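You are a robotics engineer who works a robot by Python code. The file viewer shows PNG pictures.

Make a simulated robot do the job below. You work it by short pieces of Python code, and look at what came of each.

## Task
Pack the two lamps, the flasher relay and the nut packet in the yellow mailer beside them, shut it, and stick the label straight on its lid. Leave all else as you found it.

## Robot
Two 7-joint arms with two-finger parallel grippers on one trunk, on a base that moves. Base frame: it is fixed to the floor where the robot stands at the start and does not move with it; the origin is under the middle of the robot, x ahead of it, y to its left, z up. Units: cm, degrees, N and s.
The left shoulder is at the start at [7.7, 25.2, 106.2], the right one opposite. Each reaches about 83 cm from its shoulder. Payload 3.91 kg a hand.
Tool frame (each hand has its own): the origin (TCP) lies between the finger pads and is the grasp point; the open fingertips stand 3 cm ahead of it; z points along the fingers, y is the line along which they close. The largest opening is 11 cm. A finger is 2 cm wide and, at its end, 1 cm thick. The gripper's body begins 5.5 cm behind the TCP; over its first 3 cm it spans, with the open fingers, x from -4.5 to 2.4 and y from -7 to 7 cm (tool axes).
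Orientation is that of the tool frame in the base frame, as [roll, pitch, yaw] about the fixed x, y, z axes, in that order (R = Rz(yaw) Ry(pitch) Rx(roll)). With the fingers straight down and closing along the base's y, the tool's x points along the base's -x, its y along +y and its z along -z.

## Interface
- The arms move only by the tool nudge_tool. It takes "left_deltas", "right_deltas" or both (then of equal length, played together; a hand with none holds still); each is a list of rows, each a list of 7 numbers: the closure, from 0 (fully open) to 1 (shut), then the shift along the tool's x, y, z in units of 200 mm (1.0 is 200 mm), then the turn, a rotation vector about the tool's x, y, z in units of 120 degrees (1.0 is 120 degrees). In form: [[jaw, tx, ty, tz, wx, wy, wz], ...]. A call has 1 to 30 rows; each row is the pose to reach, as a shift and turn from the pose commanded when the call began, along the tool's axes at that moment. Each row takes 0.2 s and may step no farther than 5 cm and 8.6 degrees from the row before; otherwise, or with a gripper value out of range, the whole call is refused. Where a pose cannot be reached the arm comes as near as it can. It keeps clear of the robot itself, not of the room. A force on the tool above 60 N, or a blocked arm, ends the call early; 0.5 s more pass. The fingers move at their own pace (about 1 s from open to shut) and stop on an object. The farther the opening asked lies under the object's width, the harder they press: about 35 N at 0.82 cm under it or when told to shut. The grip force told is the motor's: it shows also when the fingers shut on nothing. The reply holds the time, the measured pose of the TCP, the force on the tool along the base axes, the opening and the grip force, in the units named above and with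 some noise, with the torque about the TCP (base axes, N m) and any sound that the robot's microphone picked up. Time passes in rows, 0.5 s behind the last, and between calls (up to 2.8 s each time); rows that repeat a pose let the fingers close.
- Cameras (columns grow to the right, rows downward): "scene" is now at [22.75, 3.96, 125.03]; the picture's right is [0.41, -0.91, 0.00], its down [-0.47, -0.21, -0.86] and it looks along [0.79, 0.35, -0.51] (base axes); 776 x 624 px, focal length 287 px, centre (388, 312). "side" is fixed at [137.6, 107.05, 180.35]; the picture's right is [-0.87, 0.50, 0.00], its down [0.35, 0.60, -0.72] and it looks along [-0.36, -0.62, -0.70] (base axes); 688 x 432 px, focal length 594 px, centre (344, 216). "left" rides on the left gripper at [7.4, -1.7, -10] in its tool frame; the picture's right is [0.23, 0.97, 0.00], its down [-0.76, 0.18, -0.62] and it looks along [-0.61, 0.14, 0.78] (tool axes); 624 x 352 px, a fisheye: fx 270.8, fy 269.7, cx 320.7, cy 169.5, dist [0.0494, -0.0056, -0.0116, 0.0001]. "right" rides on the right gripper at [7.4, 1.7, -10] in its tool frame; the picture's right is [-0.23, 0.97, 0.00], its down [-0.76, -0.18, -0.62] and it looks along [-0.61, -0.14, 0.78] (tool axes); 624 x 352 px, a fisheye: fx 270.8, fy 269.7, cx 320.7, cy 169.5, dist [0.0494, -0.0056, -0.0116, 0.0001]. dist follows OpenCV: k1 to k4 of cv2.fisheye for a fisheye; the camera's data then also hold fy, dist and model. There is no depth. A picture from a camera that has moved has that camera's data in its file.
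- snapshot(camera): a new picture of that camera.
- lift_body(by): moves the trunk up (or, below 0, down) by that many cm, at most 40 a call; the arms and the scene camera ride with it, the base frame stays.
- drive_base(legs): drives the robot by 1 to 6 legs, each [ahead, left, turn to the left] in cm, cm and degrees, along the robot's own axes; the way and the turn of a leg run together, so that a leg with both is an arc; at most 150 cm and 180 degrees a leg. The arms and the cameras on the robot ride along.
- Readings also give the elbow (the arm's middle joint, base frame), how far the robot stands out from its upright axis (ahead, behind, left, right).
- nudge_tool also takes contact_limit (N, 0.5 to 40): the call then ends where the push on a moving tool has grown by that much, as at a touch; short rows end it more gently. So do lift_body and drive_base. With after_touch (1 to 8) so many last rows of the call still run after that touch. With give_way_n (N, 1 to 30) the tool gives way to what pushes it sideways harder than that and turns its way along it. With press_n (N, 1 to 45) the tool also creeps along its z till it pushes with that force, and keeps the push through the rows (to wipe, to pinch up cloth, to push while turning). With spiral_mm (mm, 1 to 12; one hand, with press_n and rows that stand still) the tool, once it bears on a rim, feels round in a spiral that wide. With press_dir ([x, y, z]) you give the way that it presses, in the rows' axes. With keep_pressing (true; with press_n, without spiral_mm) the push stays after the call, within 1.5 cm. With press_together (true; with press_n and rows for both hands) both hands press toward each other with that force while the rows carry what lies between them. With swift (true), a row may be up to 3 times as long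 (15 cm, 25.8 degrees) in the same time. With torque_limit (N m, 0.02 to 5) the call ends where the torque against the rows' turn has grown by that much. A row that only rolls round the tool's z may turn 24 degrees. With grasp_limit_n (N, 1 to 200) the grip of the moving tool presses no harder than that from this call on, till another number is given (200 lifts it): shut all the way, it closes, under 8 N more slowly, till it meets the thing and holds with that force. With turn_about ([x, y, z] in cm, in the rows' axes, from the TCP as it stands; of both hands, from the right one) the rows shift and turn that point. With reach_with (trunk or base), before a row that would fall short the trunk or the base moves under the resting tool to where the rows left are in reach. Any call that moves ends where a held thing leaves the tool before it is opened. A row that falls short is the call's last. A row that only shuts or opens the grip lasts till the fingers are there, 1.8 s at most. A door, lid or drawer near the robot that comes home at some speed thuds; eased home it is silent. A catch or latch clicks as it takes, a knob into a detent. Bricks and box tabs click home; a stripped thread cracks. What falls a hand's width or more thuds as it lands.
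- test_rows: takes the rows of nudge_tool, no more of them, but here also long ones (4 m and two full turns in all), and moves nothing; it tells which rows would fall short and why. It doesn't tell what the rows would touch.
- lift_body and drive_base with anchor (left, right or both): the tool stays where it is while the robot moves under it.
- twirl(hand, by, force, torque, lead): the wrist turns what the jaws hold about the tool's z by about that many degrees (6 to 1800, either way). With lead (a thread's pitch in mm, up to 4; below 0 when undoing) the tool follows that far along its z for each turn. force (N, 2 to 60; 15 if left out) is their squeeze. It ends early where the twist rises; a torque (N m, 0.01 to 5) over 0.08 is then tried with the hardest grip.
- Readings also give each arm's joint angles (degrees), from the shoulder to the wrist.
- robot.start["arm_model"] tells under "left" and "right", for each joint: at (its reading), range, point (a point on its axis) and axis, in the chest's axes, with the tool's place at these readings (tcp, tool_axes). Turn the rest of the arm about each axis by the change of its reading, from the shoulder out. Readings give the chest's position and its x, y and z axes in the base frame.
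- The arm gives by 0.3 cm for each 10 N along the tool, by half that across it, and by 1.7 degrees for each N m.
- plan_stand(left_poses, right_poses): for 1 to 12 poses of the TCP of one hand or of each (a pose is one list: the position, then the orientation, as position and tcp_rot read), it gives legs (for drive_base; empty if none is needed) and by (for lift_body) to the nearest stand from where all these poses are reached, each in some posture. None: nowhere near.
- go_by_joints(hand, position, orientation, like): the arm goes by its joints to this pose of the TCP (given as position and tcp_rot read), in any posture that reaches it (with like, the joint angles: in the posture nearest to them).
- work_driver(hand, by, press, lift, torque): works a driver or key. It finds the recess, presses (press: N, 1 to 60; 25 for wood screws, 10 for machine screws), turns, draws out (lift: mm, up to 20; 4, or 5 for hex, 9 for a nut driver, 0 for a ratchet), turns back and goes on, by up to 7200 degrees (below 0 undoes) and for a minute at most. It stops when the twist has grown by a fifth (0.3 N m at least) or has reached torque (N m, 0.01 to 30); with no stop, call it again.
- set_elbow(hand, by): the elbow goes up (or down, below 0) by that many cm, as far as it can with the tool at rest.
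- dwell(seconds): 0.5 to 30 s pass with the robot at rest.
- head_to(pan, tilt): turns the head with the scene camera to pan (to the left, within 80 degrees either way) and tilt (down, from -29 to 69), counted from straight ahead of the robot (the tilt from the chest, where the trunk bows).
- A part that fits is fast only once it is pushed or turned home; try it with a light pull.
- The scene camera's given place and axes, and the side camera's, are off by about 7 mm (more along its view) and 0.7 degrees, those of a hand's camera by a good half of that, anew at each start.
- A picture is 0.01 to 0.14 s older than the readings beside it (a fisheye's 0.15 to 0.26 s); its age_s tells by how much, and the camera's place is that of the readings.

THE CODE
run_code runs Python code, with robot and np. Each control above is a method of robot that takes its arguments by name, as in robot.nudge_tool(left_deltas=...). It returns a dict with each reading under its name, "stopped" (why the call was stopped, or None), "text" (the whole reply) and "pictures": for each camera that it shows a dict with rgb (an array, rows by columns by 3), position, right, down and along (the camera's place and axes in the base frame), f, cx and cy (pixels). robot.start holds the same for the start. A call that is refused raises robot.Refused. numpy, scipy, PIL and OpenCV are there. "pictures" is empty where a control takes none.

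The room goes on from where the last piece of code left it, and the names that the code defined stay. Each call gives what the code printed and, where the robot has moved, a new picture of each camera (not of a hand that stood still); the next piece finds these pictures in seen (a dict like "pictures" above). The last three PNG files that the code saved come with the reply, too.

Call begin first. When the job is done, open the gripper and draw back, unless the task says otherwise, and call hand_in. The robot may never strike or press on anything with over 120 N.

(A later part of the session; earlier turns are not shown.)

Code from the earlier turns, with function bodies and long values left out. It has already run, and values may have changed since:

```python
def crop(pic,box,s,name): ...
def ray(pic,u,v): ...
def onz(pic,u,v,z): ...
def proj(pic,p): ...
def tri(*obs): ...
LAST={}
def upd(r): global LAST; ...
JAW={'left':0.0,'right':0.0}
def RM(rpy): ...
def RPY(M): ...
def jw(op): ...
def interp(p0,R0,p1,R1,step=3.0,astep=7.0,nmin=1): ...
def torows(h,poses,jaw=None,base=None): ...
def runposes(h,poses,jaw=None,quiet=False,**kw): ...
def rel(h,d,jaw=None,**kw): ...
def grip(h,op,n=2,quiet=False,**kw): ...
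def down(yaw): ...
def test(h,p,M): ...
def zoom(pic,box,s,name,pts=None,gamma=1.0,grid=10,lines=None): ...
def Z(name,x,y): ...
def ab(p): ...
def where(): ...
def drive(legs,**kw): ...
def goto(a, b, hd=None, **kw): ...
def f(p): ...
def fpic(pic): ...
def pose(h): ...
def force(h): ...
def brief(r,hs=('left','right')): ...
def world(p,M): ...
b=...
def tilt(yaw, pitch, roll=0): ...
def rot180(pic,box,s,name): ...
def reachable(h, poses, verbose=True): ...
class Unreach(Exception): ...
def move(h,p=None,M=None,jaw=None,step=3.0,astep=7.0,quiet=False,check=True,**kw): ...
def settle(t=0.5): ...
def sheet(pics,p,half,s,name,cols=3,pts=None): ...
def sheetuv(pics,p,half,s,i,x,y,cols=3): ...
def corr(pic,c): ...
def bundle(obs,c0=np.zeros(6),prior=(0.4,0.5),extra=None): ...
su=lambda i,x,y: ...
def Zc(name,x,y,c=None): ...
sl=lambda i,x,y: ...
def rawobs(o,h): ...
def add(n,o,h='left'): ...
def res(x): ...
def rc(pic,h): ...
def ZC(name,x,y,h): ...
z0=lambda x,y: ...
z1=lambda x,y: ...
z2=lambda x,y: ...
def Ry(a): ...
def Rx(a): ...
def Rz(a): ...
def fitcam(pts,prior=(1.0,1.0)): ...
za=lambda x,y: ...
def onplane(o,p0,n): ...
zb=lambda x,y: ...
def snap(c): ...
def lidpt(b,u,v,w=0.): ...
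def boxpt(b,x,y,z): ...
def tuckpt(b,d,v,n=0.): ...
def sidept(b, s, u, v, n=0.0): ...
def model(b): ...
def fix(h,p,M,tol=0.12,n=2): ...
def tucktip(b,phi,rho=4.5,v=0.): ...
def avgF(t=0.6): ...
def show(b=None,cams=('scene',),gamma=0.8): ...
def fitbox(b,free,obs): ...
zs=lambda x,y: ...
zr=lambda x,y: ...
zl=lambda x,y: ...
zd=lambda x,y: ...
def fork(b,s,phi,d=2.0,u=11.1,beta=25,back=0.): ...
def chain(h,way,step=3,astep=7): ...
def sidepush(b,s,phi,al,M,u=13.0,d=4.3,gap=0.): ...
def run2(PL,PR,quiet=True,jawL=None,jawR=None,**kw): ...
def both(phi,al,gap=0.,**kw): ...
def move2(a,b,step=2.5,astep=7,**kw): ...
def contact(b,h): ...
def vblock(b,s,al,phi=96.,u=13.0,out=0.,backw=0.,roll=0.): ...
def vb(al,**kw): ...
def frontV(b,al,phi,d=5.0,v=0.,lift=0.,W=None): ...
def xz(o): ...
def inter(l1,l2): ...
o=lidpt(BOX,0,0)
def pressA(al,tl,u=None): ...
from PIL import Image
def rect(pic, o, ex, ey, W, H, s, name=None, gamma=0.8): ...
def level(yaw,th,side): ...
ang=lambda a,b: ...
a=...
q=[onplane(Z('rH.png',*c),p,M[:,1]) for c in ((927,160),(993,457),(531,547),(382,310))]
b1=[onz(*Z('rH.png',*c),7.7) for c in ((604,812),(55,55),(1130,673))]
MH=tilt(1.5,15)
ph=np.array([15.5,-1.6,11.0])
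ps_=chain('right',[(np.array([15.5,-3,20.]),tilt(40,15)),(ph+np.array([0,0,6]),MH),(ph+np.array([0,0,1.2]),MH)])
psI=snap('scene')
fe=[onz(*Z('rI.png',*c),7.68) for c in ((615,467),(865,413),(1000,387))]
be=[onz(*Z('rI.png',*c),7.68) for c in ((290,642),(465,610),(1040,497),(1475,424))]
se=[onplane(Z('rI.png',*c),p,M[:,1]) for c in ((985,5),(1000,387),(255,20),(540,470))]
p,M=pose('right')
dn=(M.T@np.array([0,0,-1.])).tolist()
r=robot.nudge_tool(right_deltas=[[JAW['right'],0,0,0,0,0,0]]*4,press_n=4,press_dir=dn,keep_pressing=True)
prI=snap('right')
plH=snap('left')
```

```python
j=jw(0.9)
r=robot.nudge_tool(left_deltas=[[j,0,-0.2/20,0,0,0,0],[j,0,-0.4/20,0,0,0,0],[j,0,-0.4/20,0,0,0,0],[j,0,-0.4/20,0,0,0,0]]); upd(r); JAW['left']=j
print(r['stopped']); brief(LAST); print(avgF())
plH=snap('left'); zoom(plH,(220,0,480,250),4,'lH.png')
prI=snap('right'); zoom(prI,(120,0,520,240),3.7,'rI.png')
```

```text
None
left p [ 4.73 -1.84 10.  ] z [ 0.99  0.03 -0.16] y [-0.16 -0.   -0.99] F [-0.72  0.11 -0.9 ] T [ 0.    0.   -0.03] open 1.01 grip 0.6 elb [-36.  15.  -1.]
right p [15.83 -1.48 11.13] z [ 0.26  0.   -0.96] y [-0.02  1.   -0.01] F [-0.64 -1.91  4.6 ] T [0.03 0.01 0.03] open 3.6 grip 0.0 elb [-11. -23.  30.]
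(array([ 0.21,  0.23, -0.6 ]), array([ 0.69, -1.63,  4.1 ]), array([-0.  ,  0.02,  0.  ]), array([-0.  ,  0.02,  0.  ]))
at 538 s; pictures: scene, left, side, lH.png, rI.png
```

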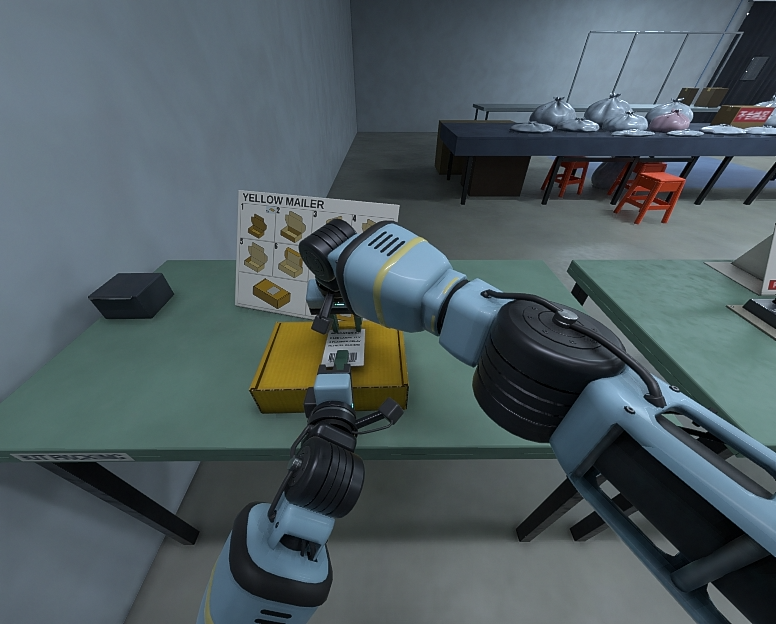

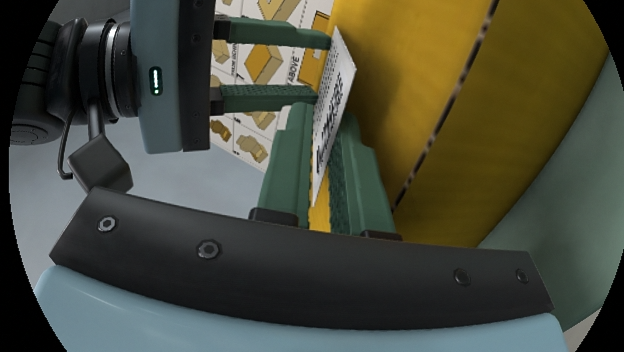

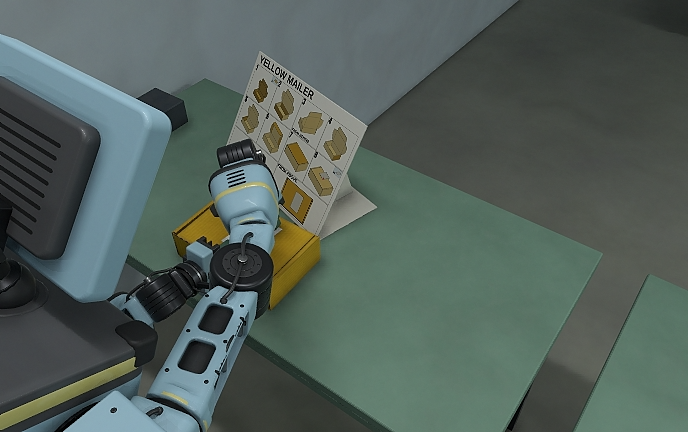

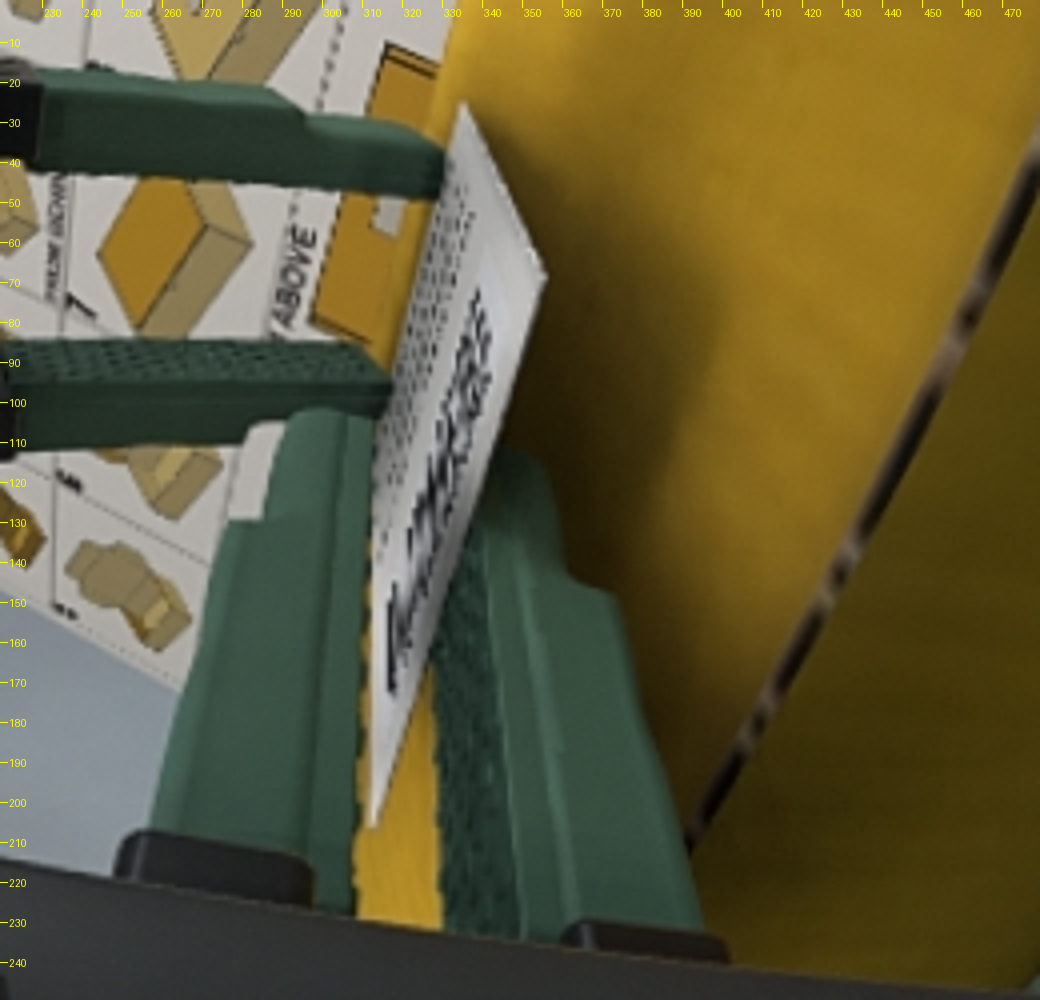

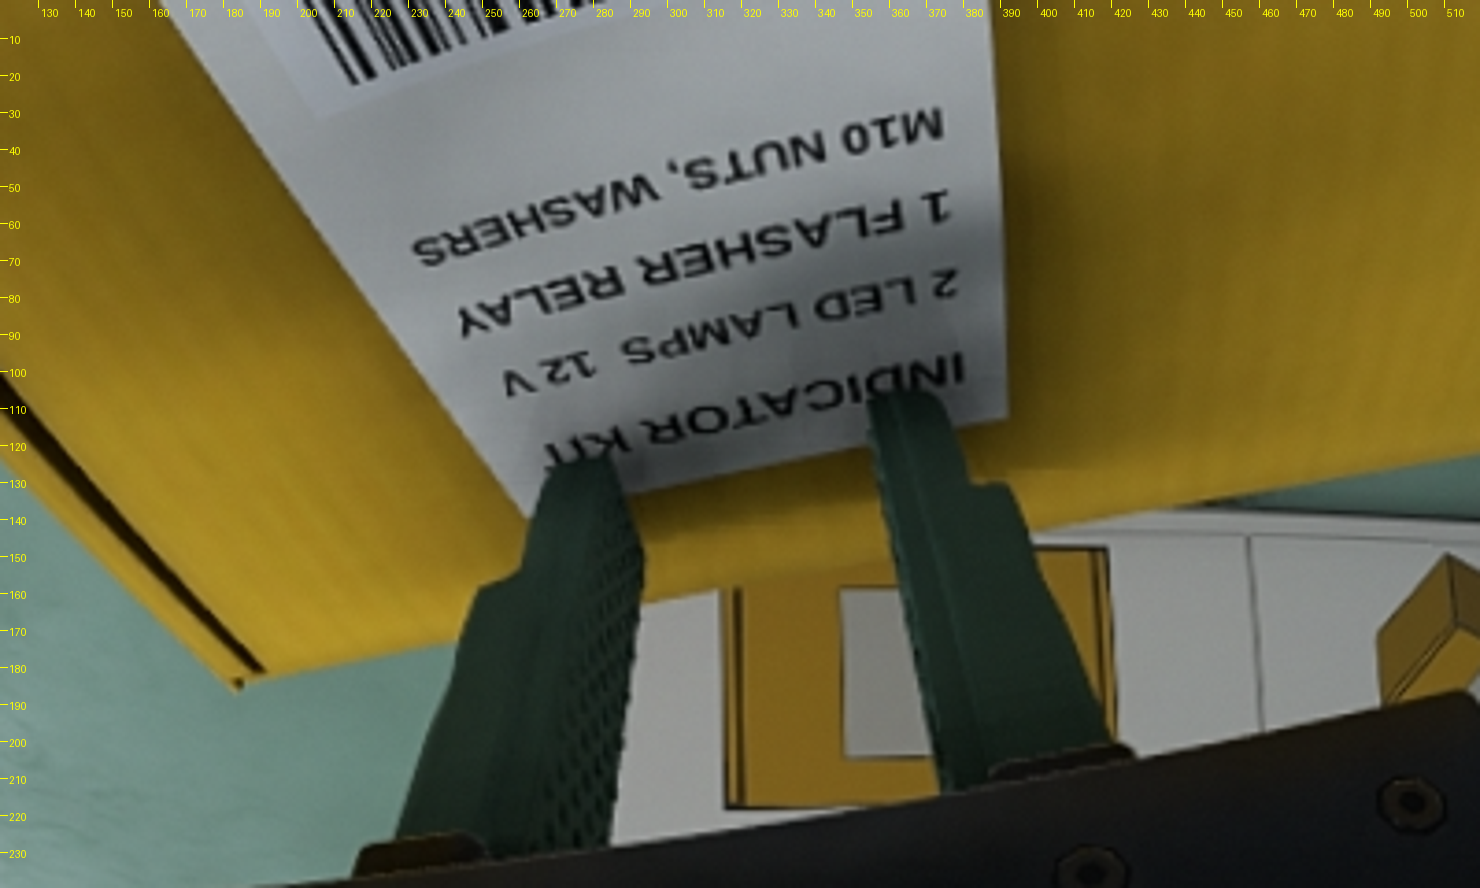

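```python
p,M=pose('left')
rows=[[JAW['left'],0,0,-d/20,0,0,0] for d in np.arange(0.3,4.01,0.3)]
r=robot.nudge_tool(left_deltas=rows); upd(r)
print(r['stopped'], [l for l in r['text'].split('\n') if 'sound' in l.lower() or 'hear' in l.lower()]); brief(LAST); print(avgF())
plH=snap('left'); zoom(plH,(220,0,480,250),4,'lH.png')
prI=snap('right'); zoom(prI,(120,0,520,240),3.7,'rI.png')
psI=snap('scene'); zoom(psI,(235,290,425,430),7,'sI.png',gamma=0.8)
```

```text
None []
left p [ 0.92 -2.04 10.69] z [ 0.99  0.03 -0.16] y [-0.16 -0.   -0.99] F [-0.3  -0.41  0.1 ] T [-0.02 -0.04 -0.04] open 1.0 grip 0.0 elb [-39.  14.  -1.]
right p [15.76 -1.56 10.91] z [ 0.26  0.   -0.96] y [-0.02  1.   -0.  ] F [0.62 0.16 4.4 ] T [ 0.   -0.01 -0.02] open 3.6 grip 0.1 elb [-11. -23.  30.]
(array([-0.25, -0.55,  0.6 ]), array([-0.38, -0.6 ,  4.1 ]), array([-0.  ,  0.01, -0.01]), array([ 0.02,  0.05, -0.01]))
at 542 s; pictures: scene, left, side, lH.png, rI.png, sI.png
```

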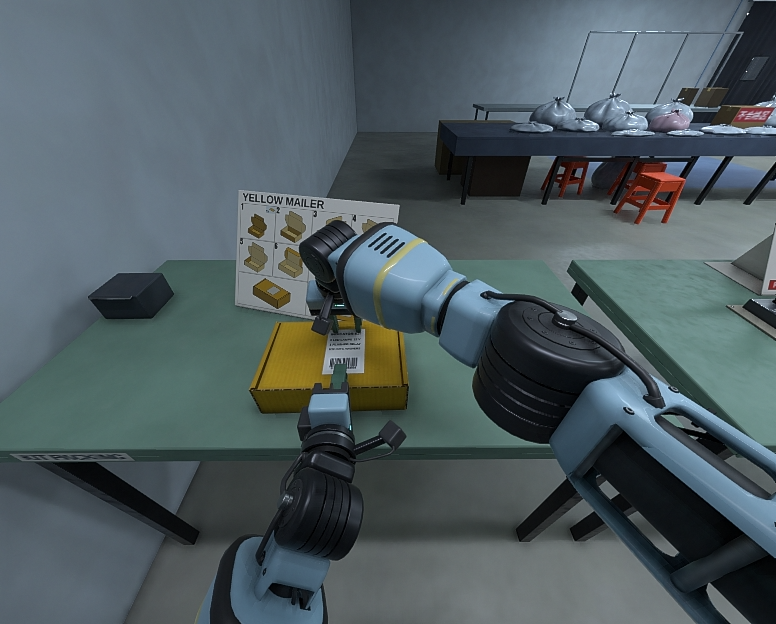

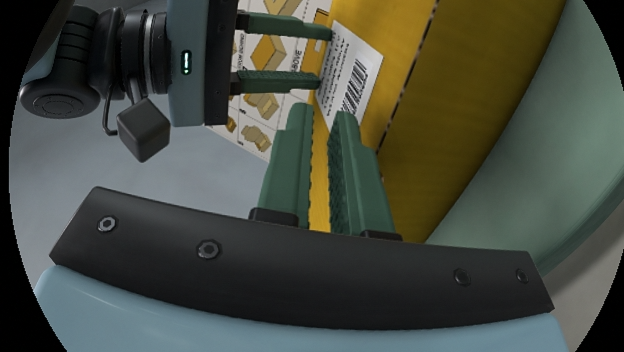

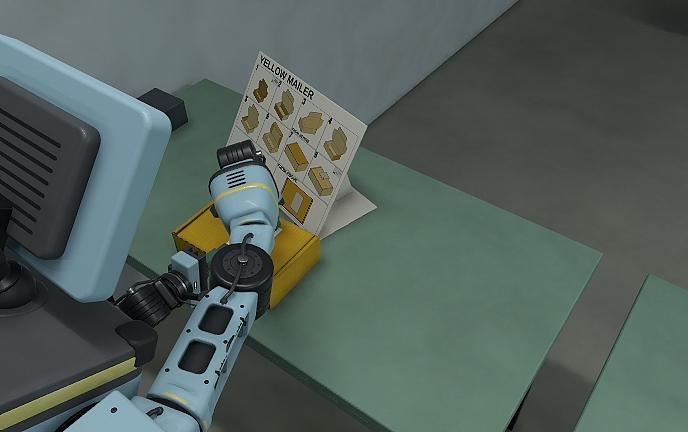

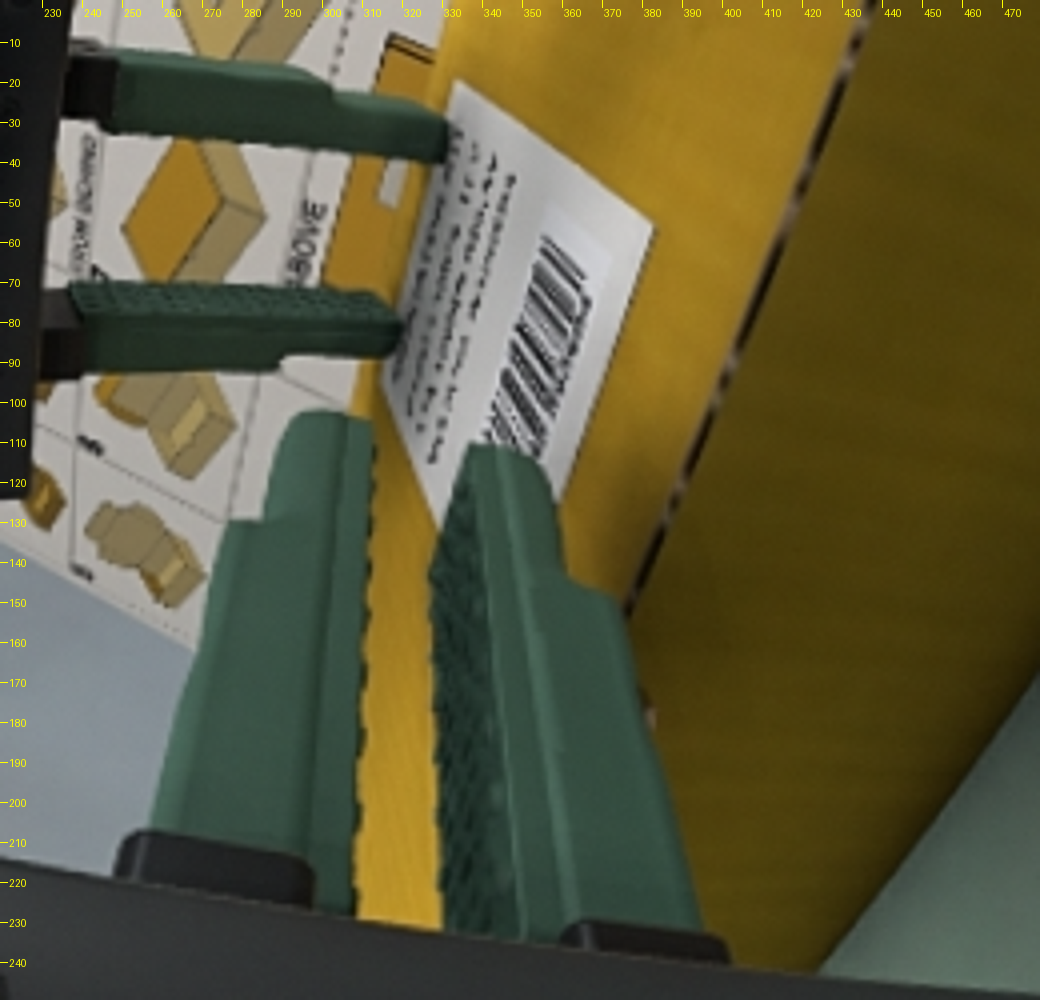

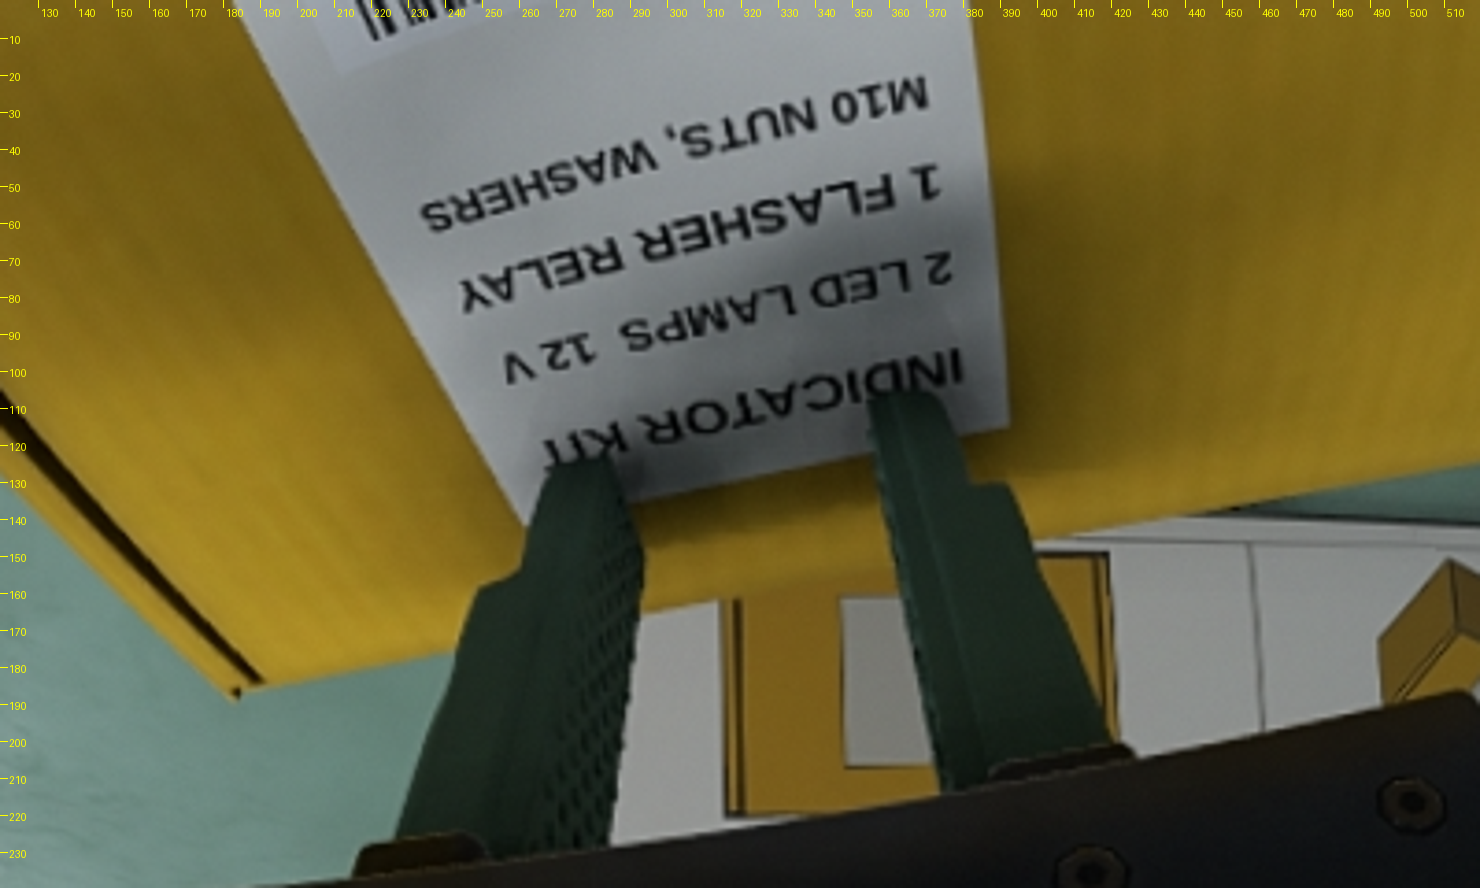

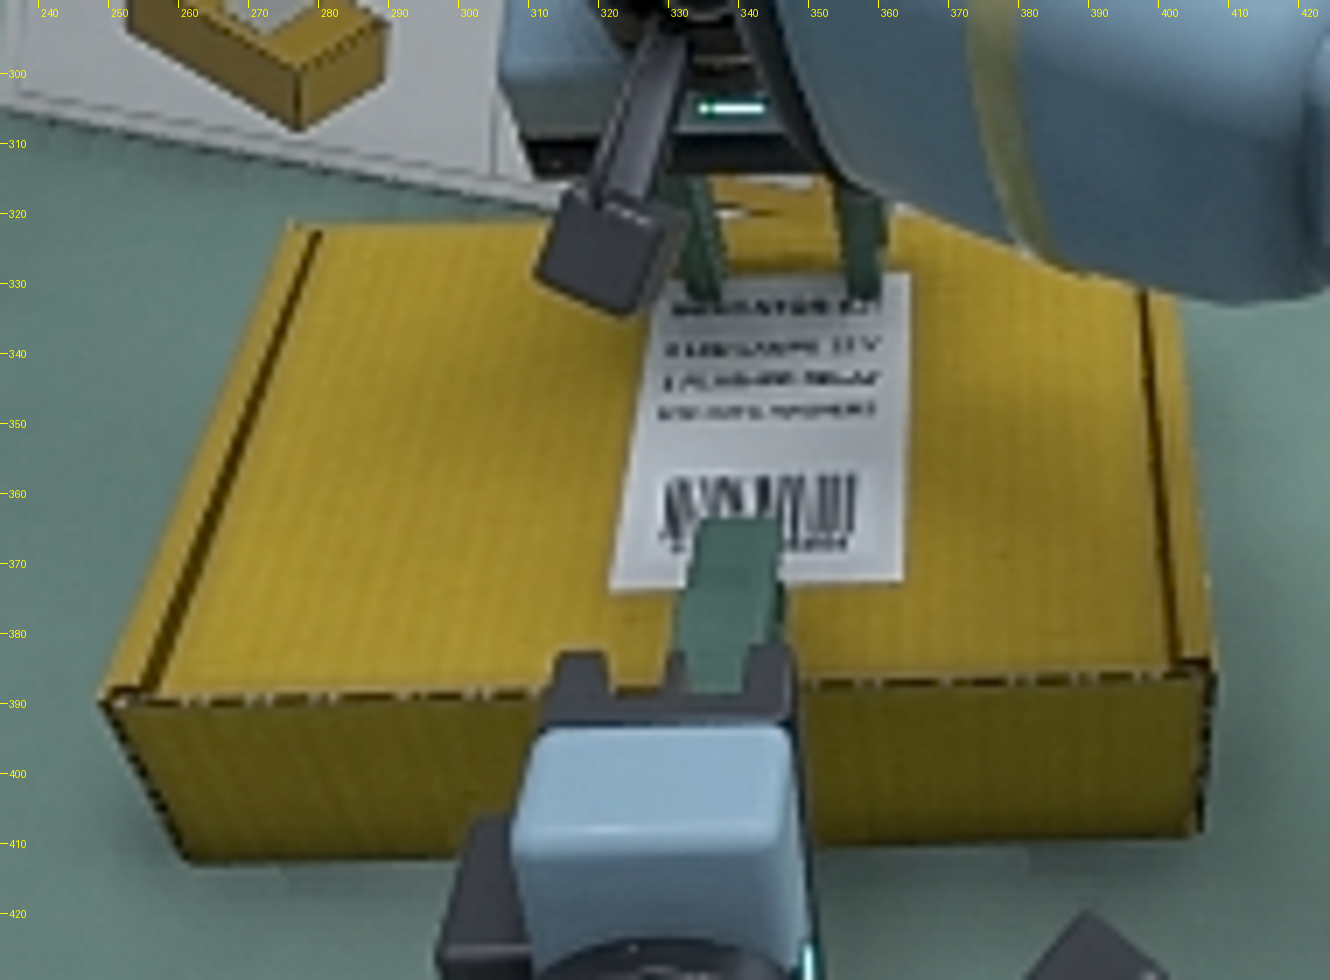

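```python
ps_=chain('left',[(np.array([-1.5,-2,13.]),level(1.6,10,-1)),(np.array([-1.5,26,17.]),level(0,15,-1))])
print(reachable('left',ps_)); runposes('left',ps_)
def press_here(n=9,rows=6):
    p,M=pose('right'); dn=(M.T@np.array([0,0,-1.])).tolist()
    r=robot.nudge_tool(right_deltas=[[JAW['right'],0,0,0,0,0,0]]*rows,press_n=n,press_dir=dn); upd(r)
    print('press',r['stopped'],pose('right')[0],force('right'),[l for l in r['text'].split('\n') if 'sound' in l.lower() or 'hear' in l.lower()])
press_here(9)
p,M=pose('right'); move('right',p+np.array([0,0,1.2]),MH,step=0.6,quiet=True)
pc=np.array([11.3,-1.8,11.8])
move('right',pc,MH,quiet=True)
move('right',pc-np.array([0,0,1.6]),MH,step=0.2,contact_limit=2.5)
press_here(9)
prI=snap('right'); zoom(prI,(120,0,520,240),3.7,'rI.png')
psI=snap('scene'); zoom(psI,(235,290,425,430),7,'sI.png',gamma=0.8)
```

```text
UNREACHABLE left hand would fall short: row 8, 9, 10 (row 8: joint 4 at its end (1 is at the shoulder); short by 1.0 cm and 0.0 degrees; another posture of the arm reaches the last pose; with reach_with the robot looks for a place from which the rows are in reach)
False
left p [-1.43 14.03 15.13] z [ 0.97  0.02 -0.23] y [-0.23 -0.   -0.97] F [ 0.45  0.02 -0.3 ] T [-0.01 -0.02 -0.01] open 1.0 grip 0.1 elb [-41.  28.   1.]
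press None [15.75 -1.56 10.89] [-0.32 -0.95 10.4 ] []
  !! off by 0.98 cm 0.2 deg
STOPPED: stopped in row 8 (right hand): the force on the tool changed by as much as was asked; the commanded pose now lies on the row's line, as far along as the tool got
right p [11.25 -1.82 10.82] z [ 0.26  0.01 -0.97] y [-0.03  1.   -0.  ] F [ 0.36 -0.16  0.  ] T [-0.06 -0.02 -0.02] open 3.6 grip 0.2 elb [-10. -28.  28.]
press None [11.24 -1.82 10.77] [ 0.57 -0.92  9.2 ] []
at 550 s; pictures: scene, right, left, side, rI.png, sI.png
```

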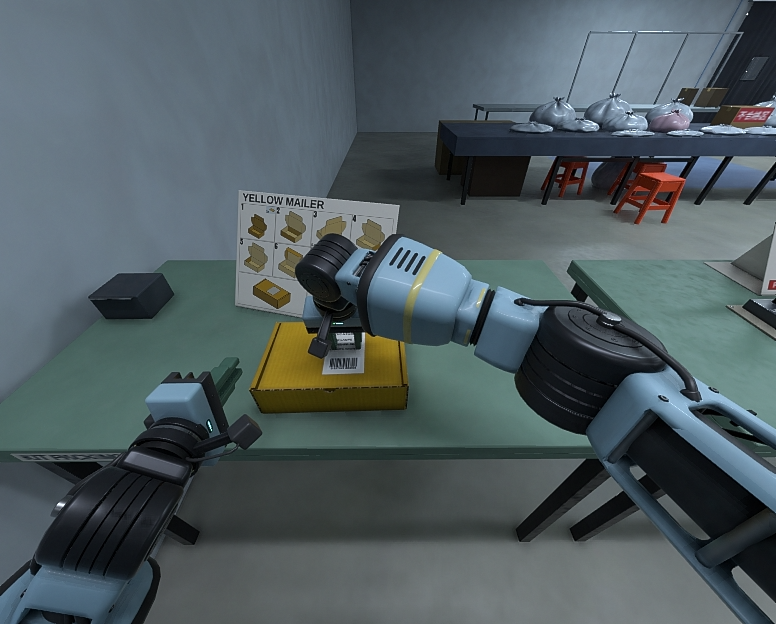

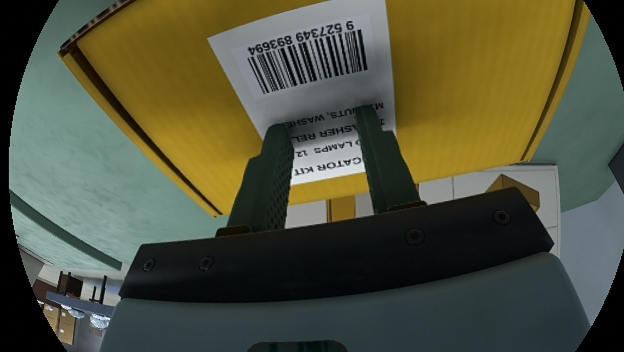

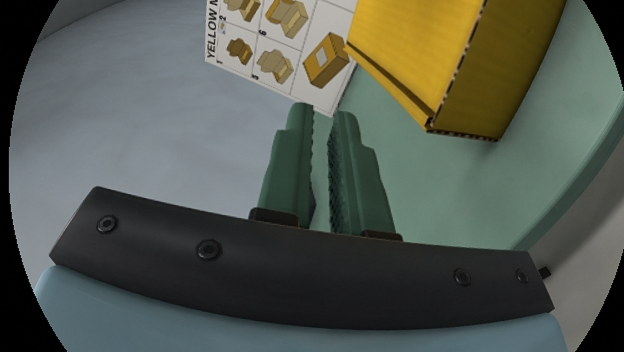

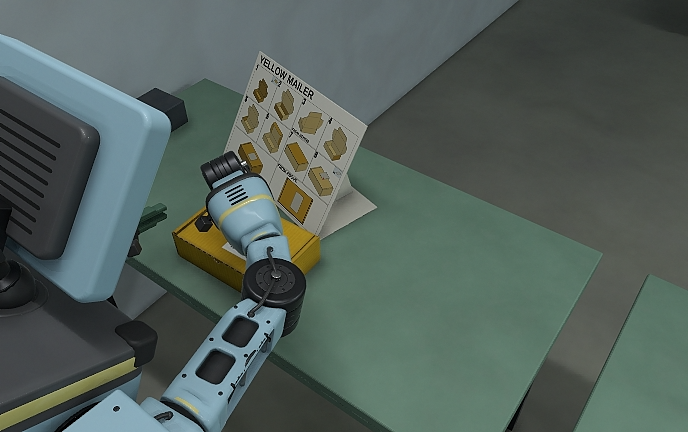

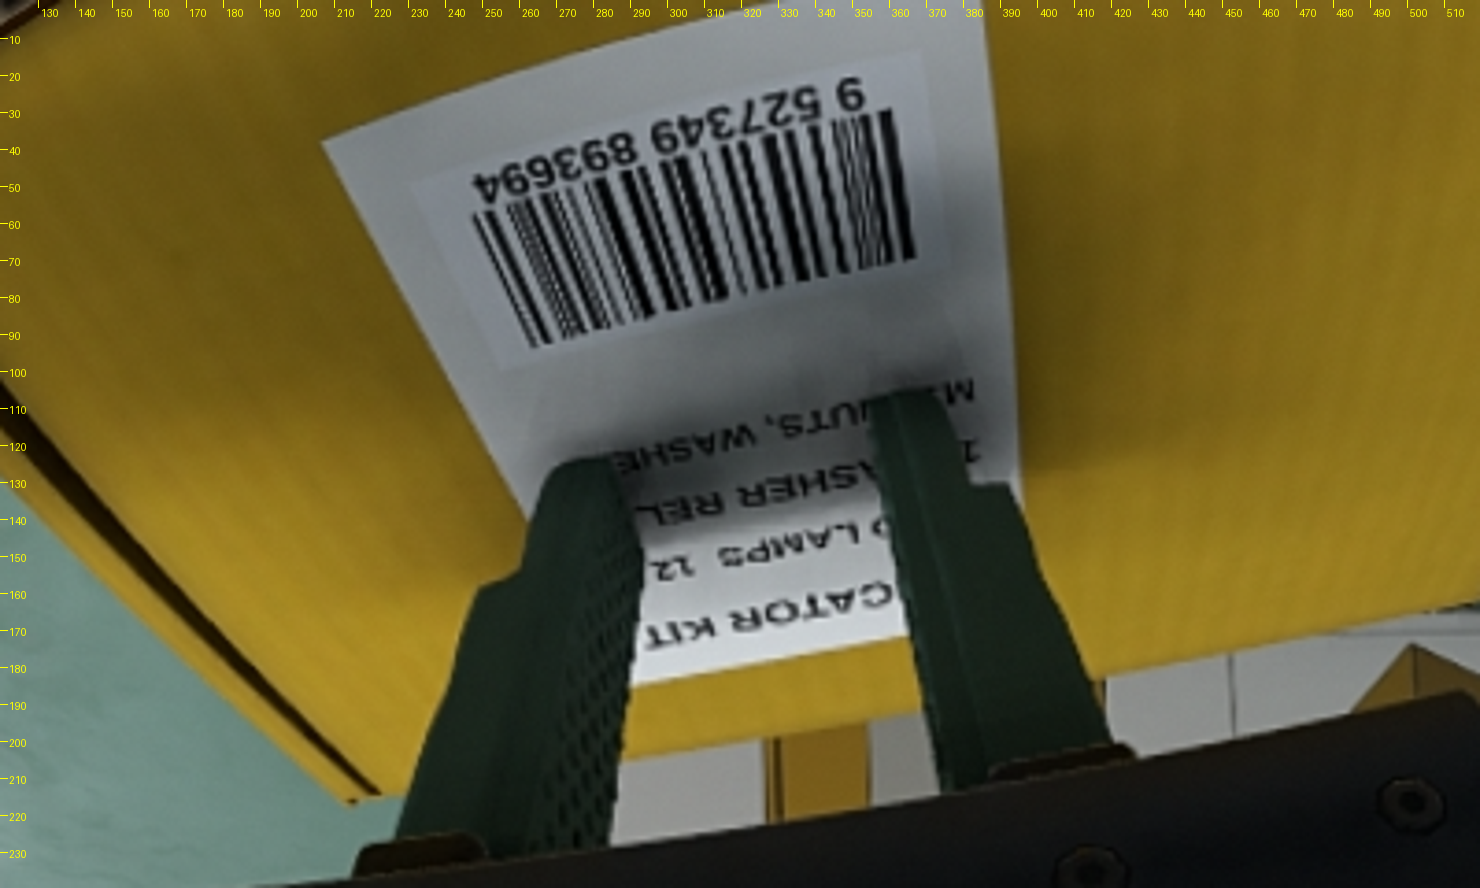

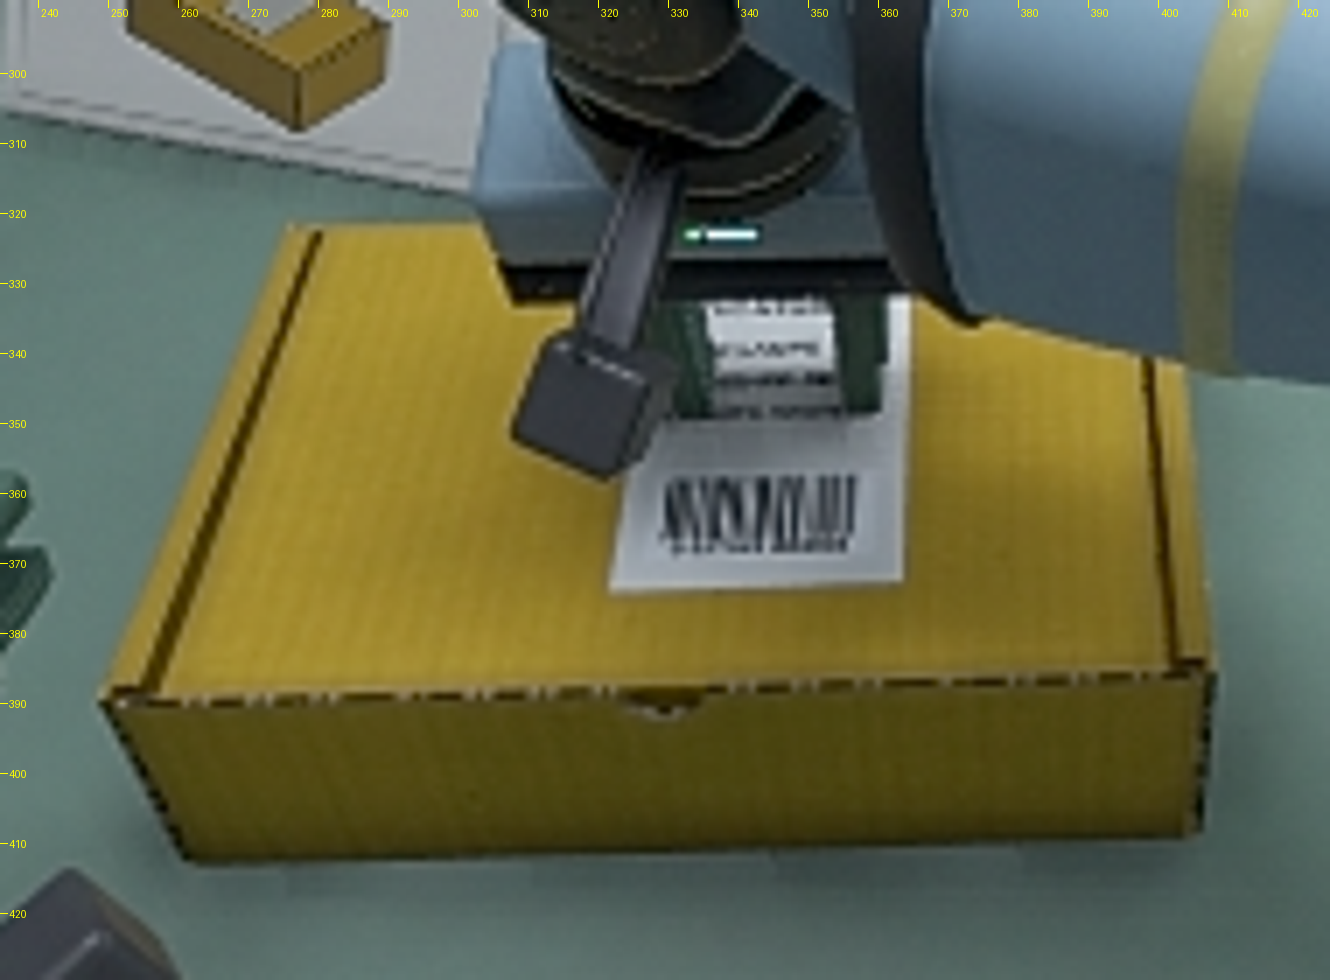

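```python
def lift_off(h=1.5):
    r=robot.nudge_tool(right_deltas=[[JAW['right'],*(pose('right')[1].T@np.array([0,0,z])/20),0,0,0] for z in (0.5,1.0,h+0.4)]); upd(r)
def dab(x,y,n=9):
    pc=np.array([x,y,12.0])
    move('right',pc,MH,quiet=True)
    move('right',pc-np.array([0,0,1.7]),MH,step=0.2,contact_limit=2.5,quiet=True)
    press_here(n)
    lift_off()
lift_off()
grip('right',4.8,quiet=True)
dab(6.5,-1.9); dab(9.0,-1.85); dab(13.5,-1.7); dab(16.0,-1.65)
grip('right',0.3,quiet=True)
dab(11.2,-1.8,12)
print(brief(LAST))
psI=snap('scene'); zoom(psI,(235,290,425,430),7,'sI.png',gamma=0.8)
```

```text
press None [ 6.43 -1.88 10.56] [0.4  0.15 8.2 ] []
press None [ 8.93 -1.83 10.62] [ 0.74 -0.55  9.  ] []
press None [13.44 -1.82 10.85] [ 1.61 -1.06  9.6 ] []
UNREACHABLE right hand would fall short: row 7, 8, 9 (row 7: the arm would meet the robot's body; short by 0.4 cm and 0.0 degrees; the last pose is in reach with the trunk moved by -5.0 cm; with reach_with the robot looks for a place from which the rows are in reach)
Traceback (most recent call last):
  File "code112", line 11, in <module>
    dab(6.5,-1.9); dab(9.0,-1.85); dab(13.5,-1.7); dab(16.0,-1.65)
                                                   ~~~^^^^^^^^^^^^
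  File "code112", line 6, in dab
    move('right',pc-np.array([0,0,1.7]),MH,step=0.2,contact_limit=2.5,quiet=True)
    ~~~~^^^^^^^^^^^^^^^^^^^^^^^^^^^^^^^^^^^^^^^^^^^^^^^^^^^^^^^^^^^^^^^^^^^^^^^^^
  File "code25", line 14, in move
    if check and not reachable(h,ps): raise Unreach(h)
                                      ^^^^^^^^^^^^^^^^
Unreach: right
at 569 s; pictures: scene, right, side
```

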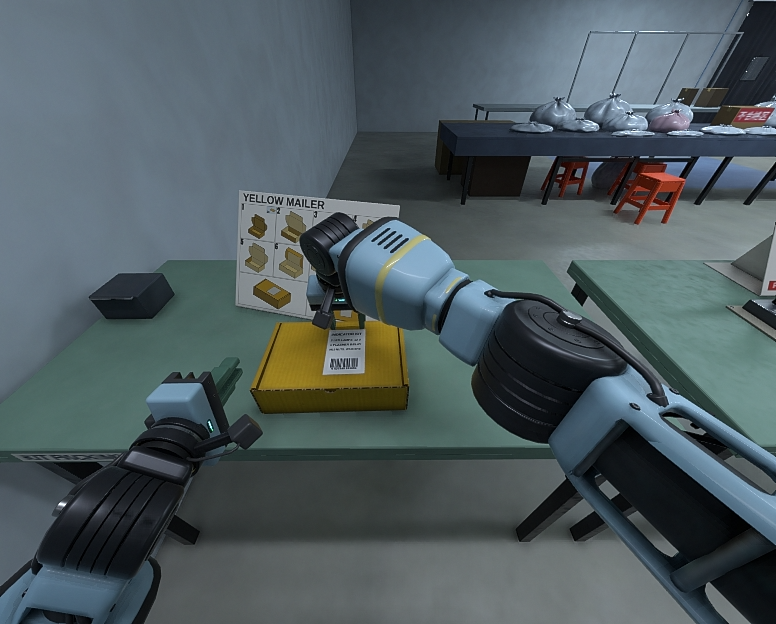

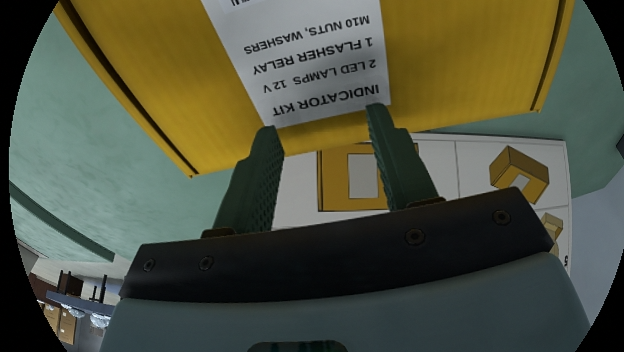

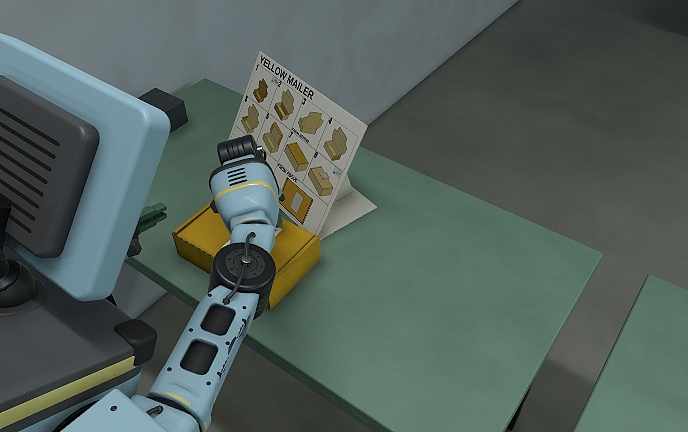

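```python
move('right',np.array([11.2,-1.8,12.2]),MH,quiet=True)
grip('right',0.5,quiet=True)
dab(11.2,-1.8,12)
settle(0.4)
sA=snap('scene'); rA=snap('right'); lA=snap('left')
zoom(rA,(40,0,600,240),2.6,'rA.png')
move('right',np.array([11.2,-1.8,10.3]),MH,step=0.2,contact_limit=2,quiet=True)
press_here(3,3)
p,M=pose('right'); dn=(M.T@np.array([0,0,-1.]))
bk=M.T@(Rz(1.5)@np.array([-1.,0,0]))
r=robot.nudge_tool(right_deltas=[[JAW['right'],*(bk*d/20),0,0,0] for d in (0.1,0.2,0.3,0.4,0.5,0.6,0.6,0.6)],press_n=3,press_dir=dn.tolist()); upd(r)
print(r['stopped']); brief(LAST)
lift_off()
move('right',np.array([11.2,-1.8,12.3]),MH,quiet=True)
settle(0.4)
sB=snap('scene'); rB=snap('right'); lB=snap('left')
zoom(rB,(40,0,600,240),2.6,'rB.png')
o=np.array([21,15.5,7.6])
a=rect(rA,o,(0,-1,0),(-1,0,0),31,21,24); b=rect(rB,o,(0,-1,0),(-1,0,0),31,21,24)
Image.fromarray(np.vstack([a,b])).save('cmp.png')
```

```text
press None [11.12 -1.79 10.75] [ 0.12 -0.71 11.3 ] []
Traceback (most recent call last):
  File "code113", line 4, in <module>
    settle(0.4)
    ~~~~~~^^^^^
  File "code25", line 20, in settle
    def settle(t=0.5): return upd(robot.dwell(seconds=t))
                                  ~~~~~~~~~~~^^^^^^^^^^^
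Refused: 0.4 is not a number from 0.5 to 30
at 577 s; pictures: scene, right, side
```

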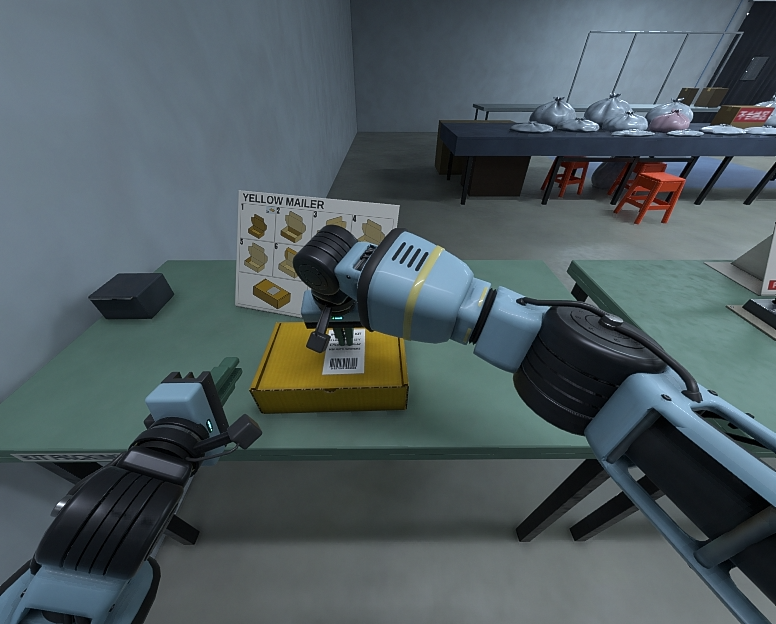

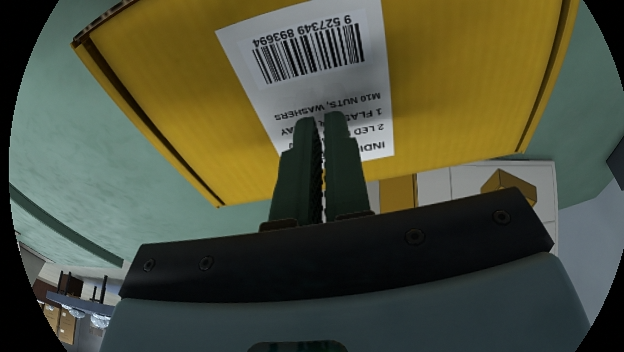

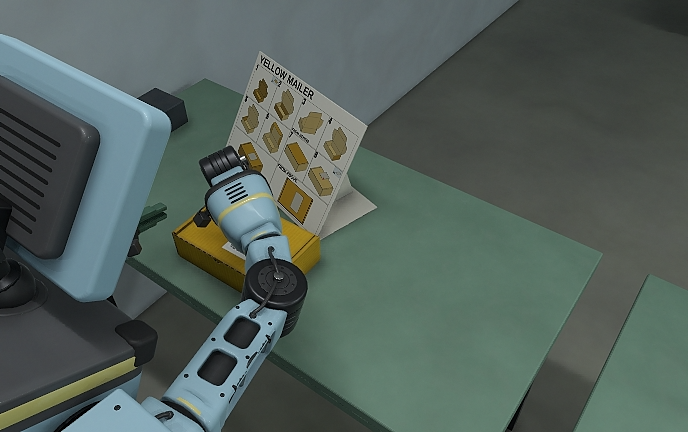

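```python
sA=snap('scene'); rA=snap('right'); lA=snap('left')
move('right',np.array([11.2,-1.8,10.4]),MH,step=0.2,contact_limit=2,quiet=True)
press_here(3,3)
p,M=pose('right'); dn=(M.T@np.array([0,0,-1.]))
bk=M.T@(Rz(1.5)@np.array([-1.,0,0]))
r=robot.nudge_tool(right_deltas=[[JAW['right'],*(bk*d/20),0,0,0] for d in (0.1,0.2,0.3,0.4,0.5,0.6,0.6,0.6)],press_n=3,press_dir=dn.tolist()); upd(r)
print(r['stopped']); brief(LAST)
lift_off()
move('right',np.array([11.2,-1.8,12.3]),MH,quiet=True)
settle(0.5)
sB=snap('scene'); rB=snap('right'); lB=snap('left')
o=np.array([21,15.5,7.6])
a=rect(rA,o,(0,-1,0),(-1,0,0),31,21,24); b=rect(rB,o,(0,-1,0),(-1,0,0),31,21,24)
Image.fromarray(np.vstack([a,b])).save('cmp.png')
a=rect(sA,o,(0,-1,0),(-1,0,0),31,21,24); b=rect(sB,o,(0,-1,0),(-1,0,0),31,21,24)
Image.fromarray(np.vstack([a,b])).save('cmp2.png')
```

```text
press None [11.17 -1.98 10.7 ] [ 0.01 -0.22  4.9 ] []
None
left p [-1.39 14.12 15.3 ] z [ 0.97  0.01 -0.23] y [-0.23  0.   -0.97] F [-0.23  0.21 -1.3 ] T [-0.    0.04 -0.01] open 1.0 grip 0.0 elb [-40.  28.   1.]
right p [10.6  -1.95 10.67] z [ 0.26  0.01 -0.97] y [-0.03  1.    0.  ] F [1.2  1.43 4.5 ] T [ 0.06 -0.05 -0.02] open 0.41 grip 0.1 elb [-10. -28.  27.]
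at 584 s; pictures: scene, side, cmp.png, cmp2.png
```

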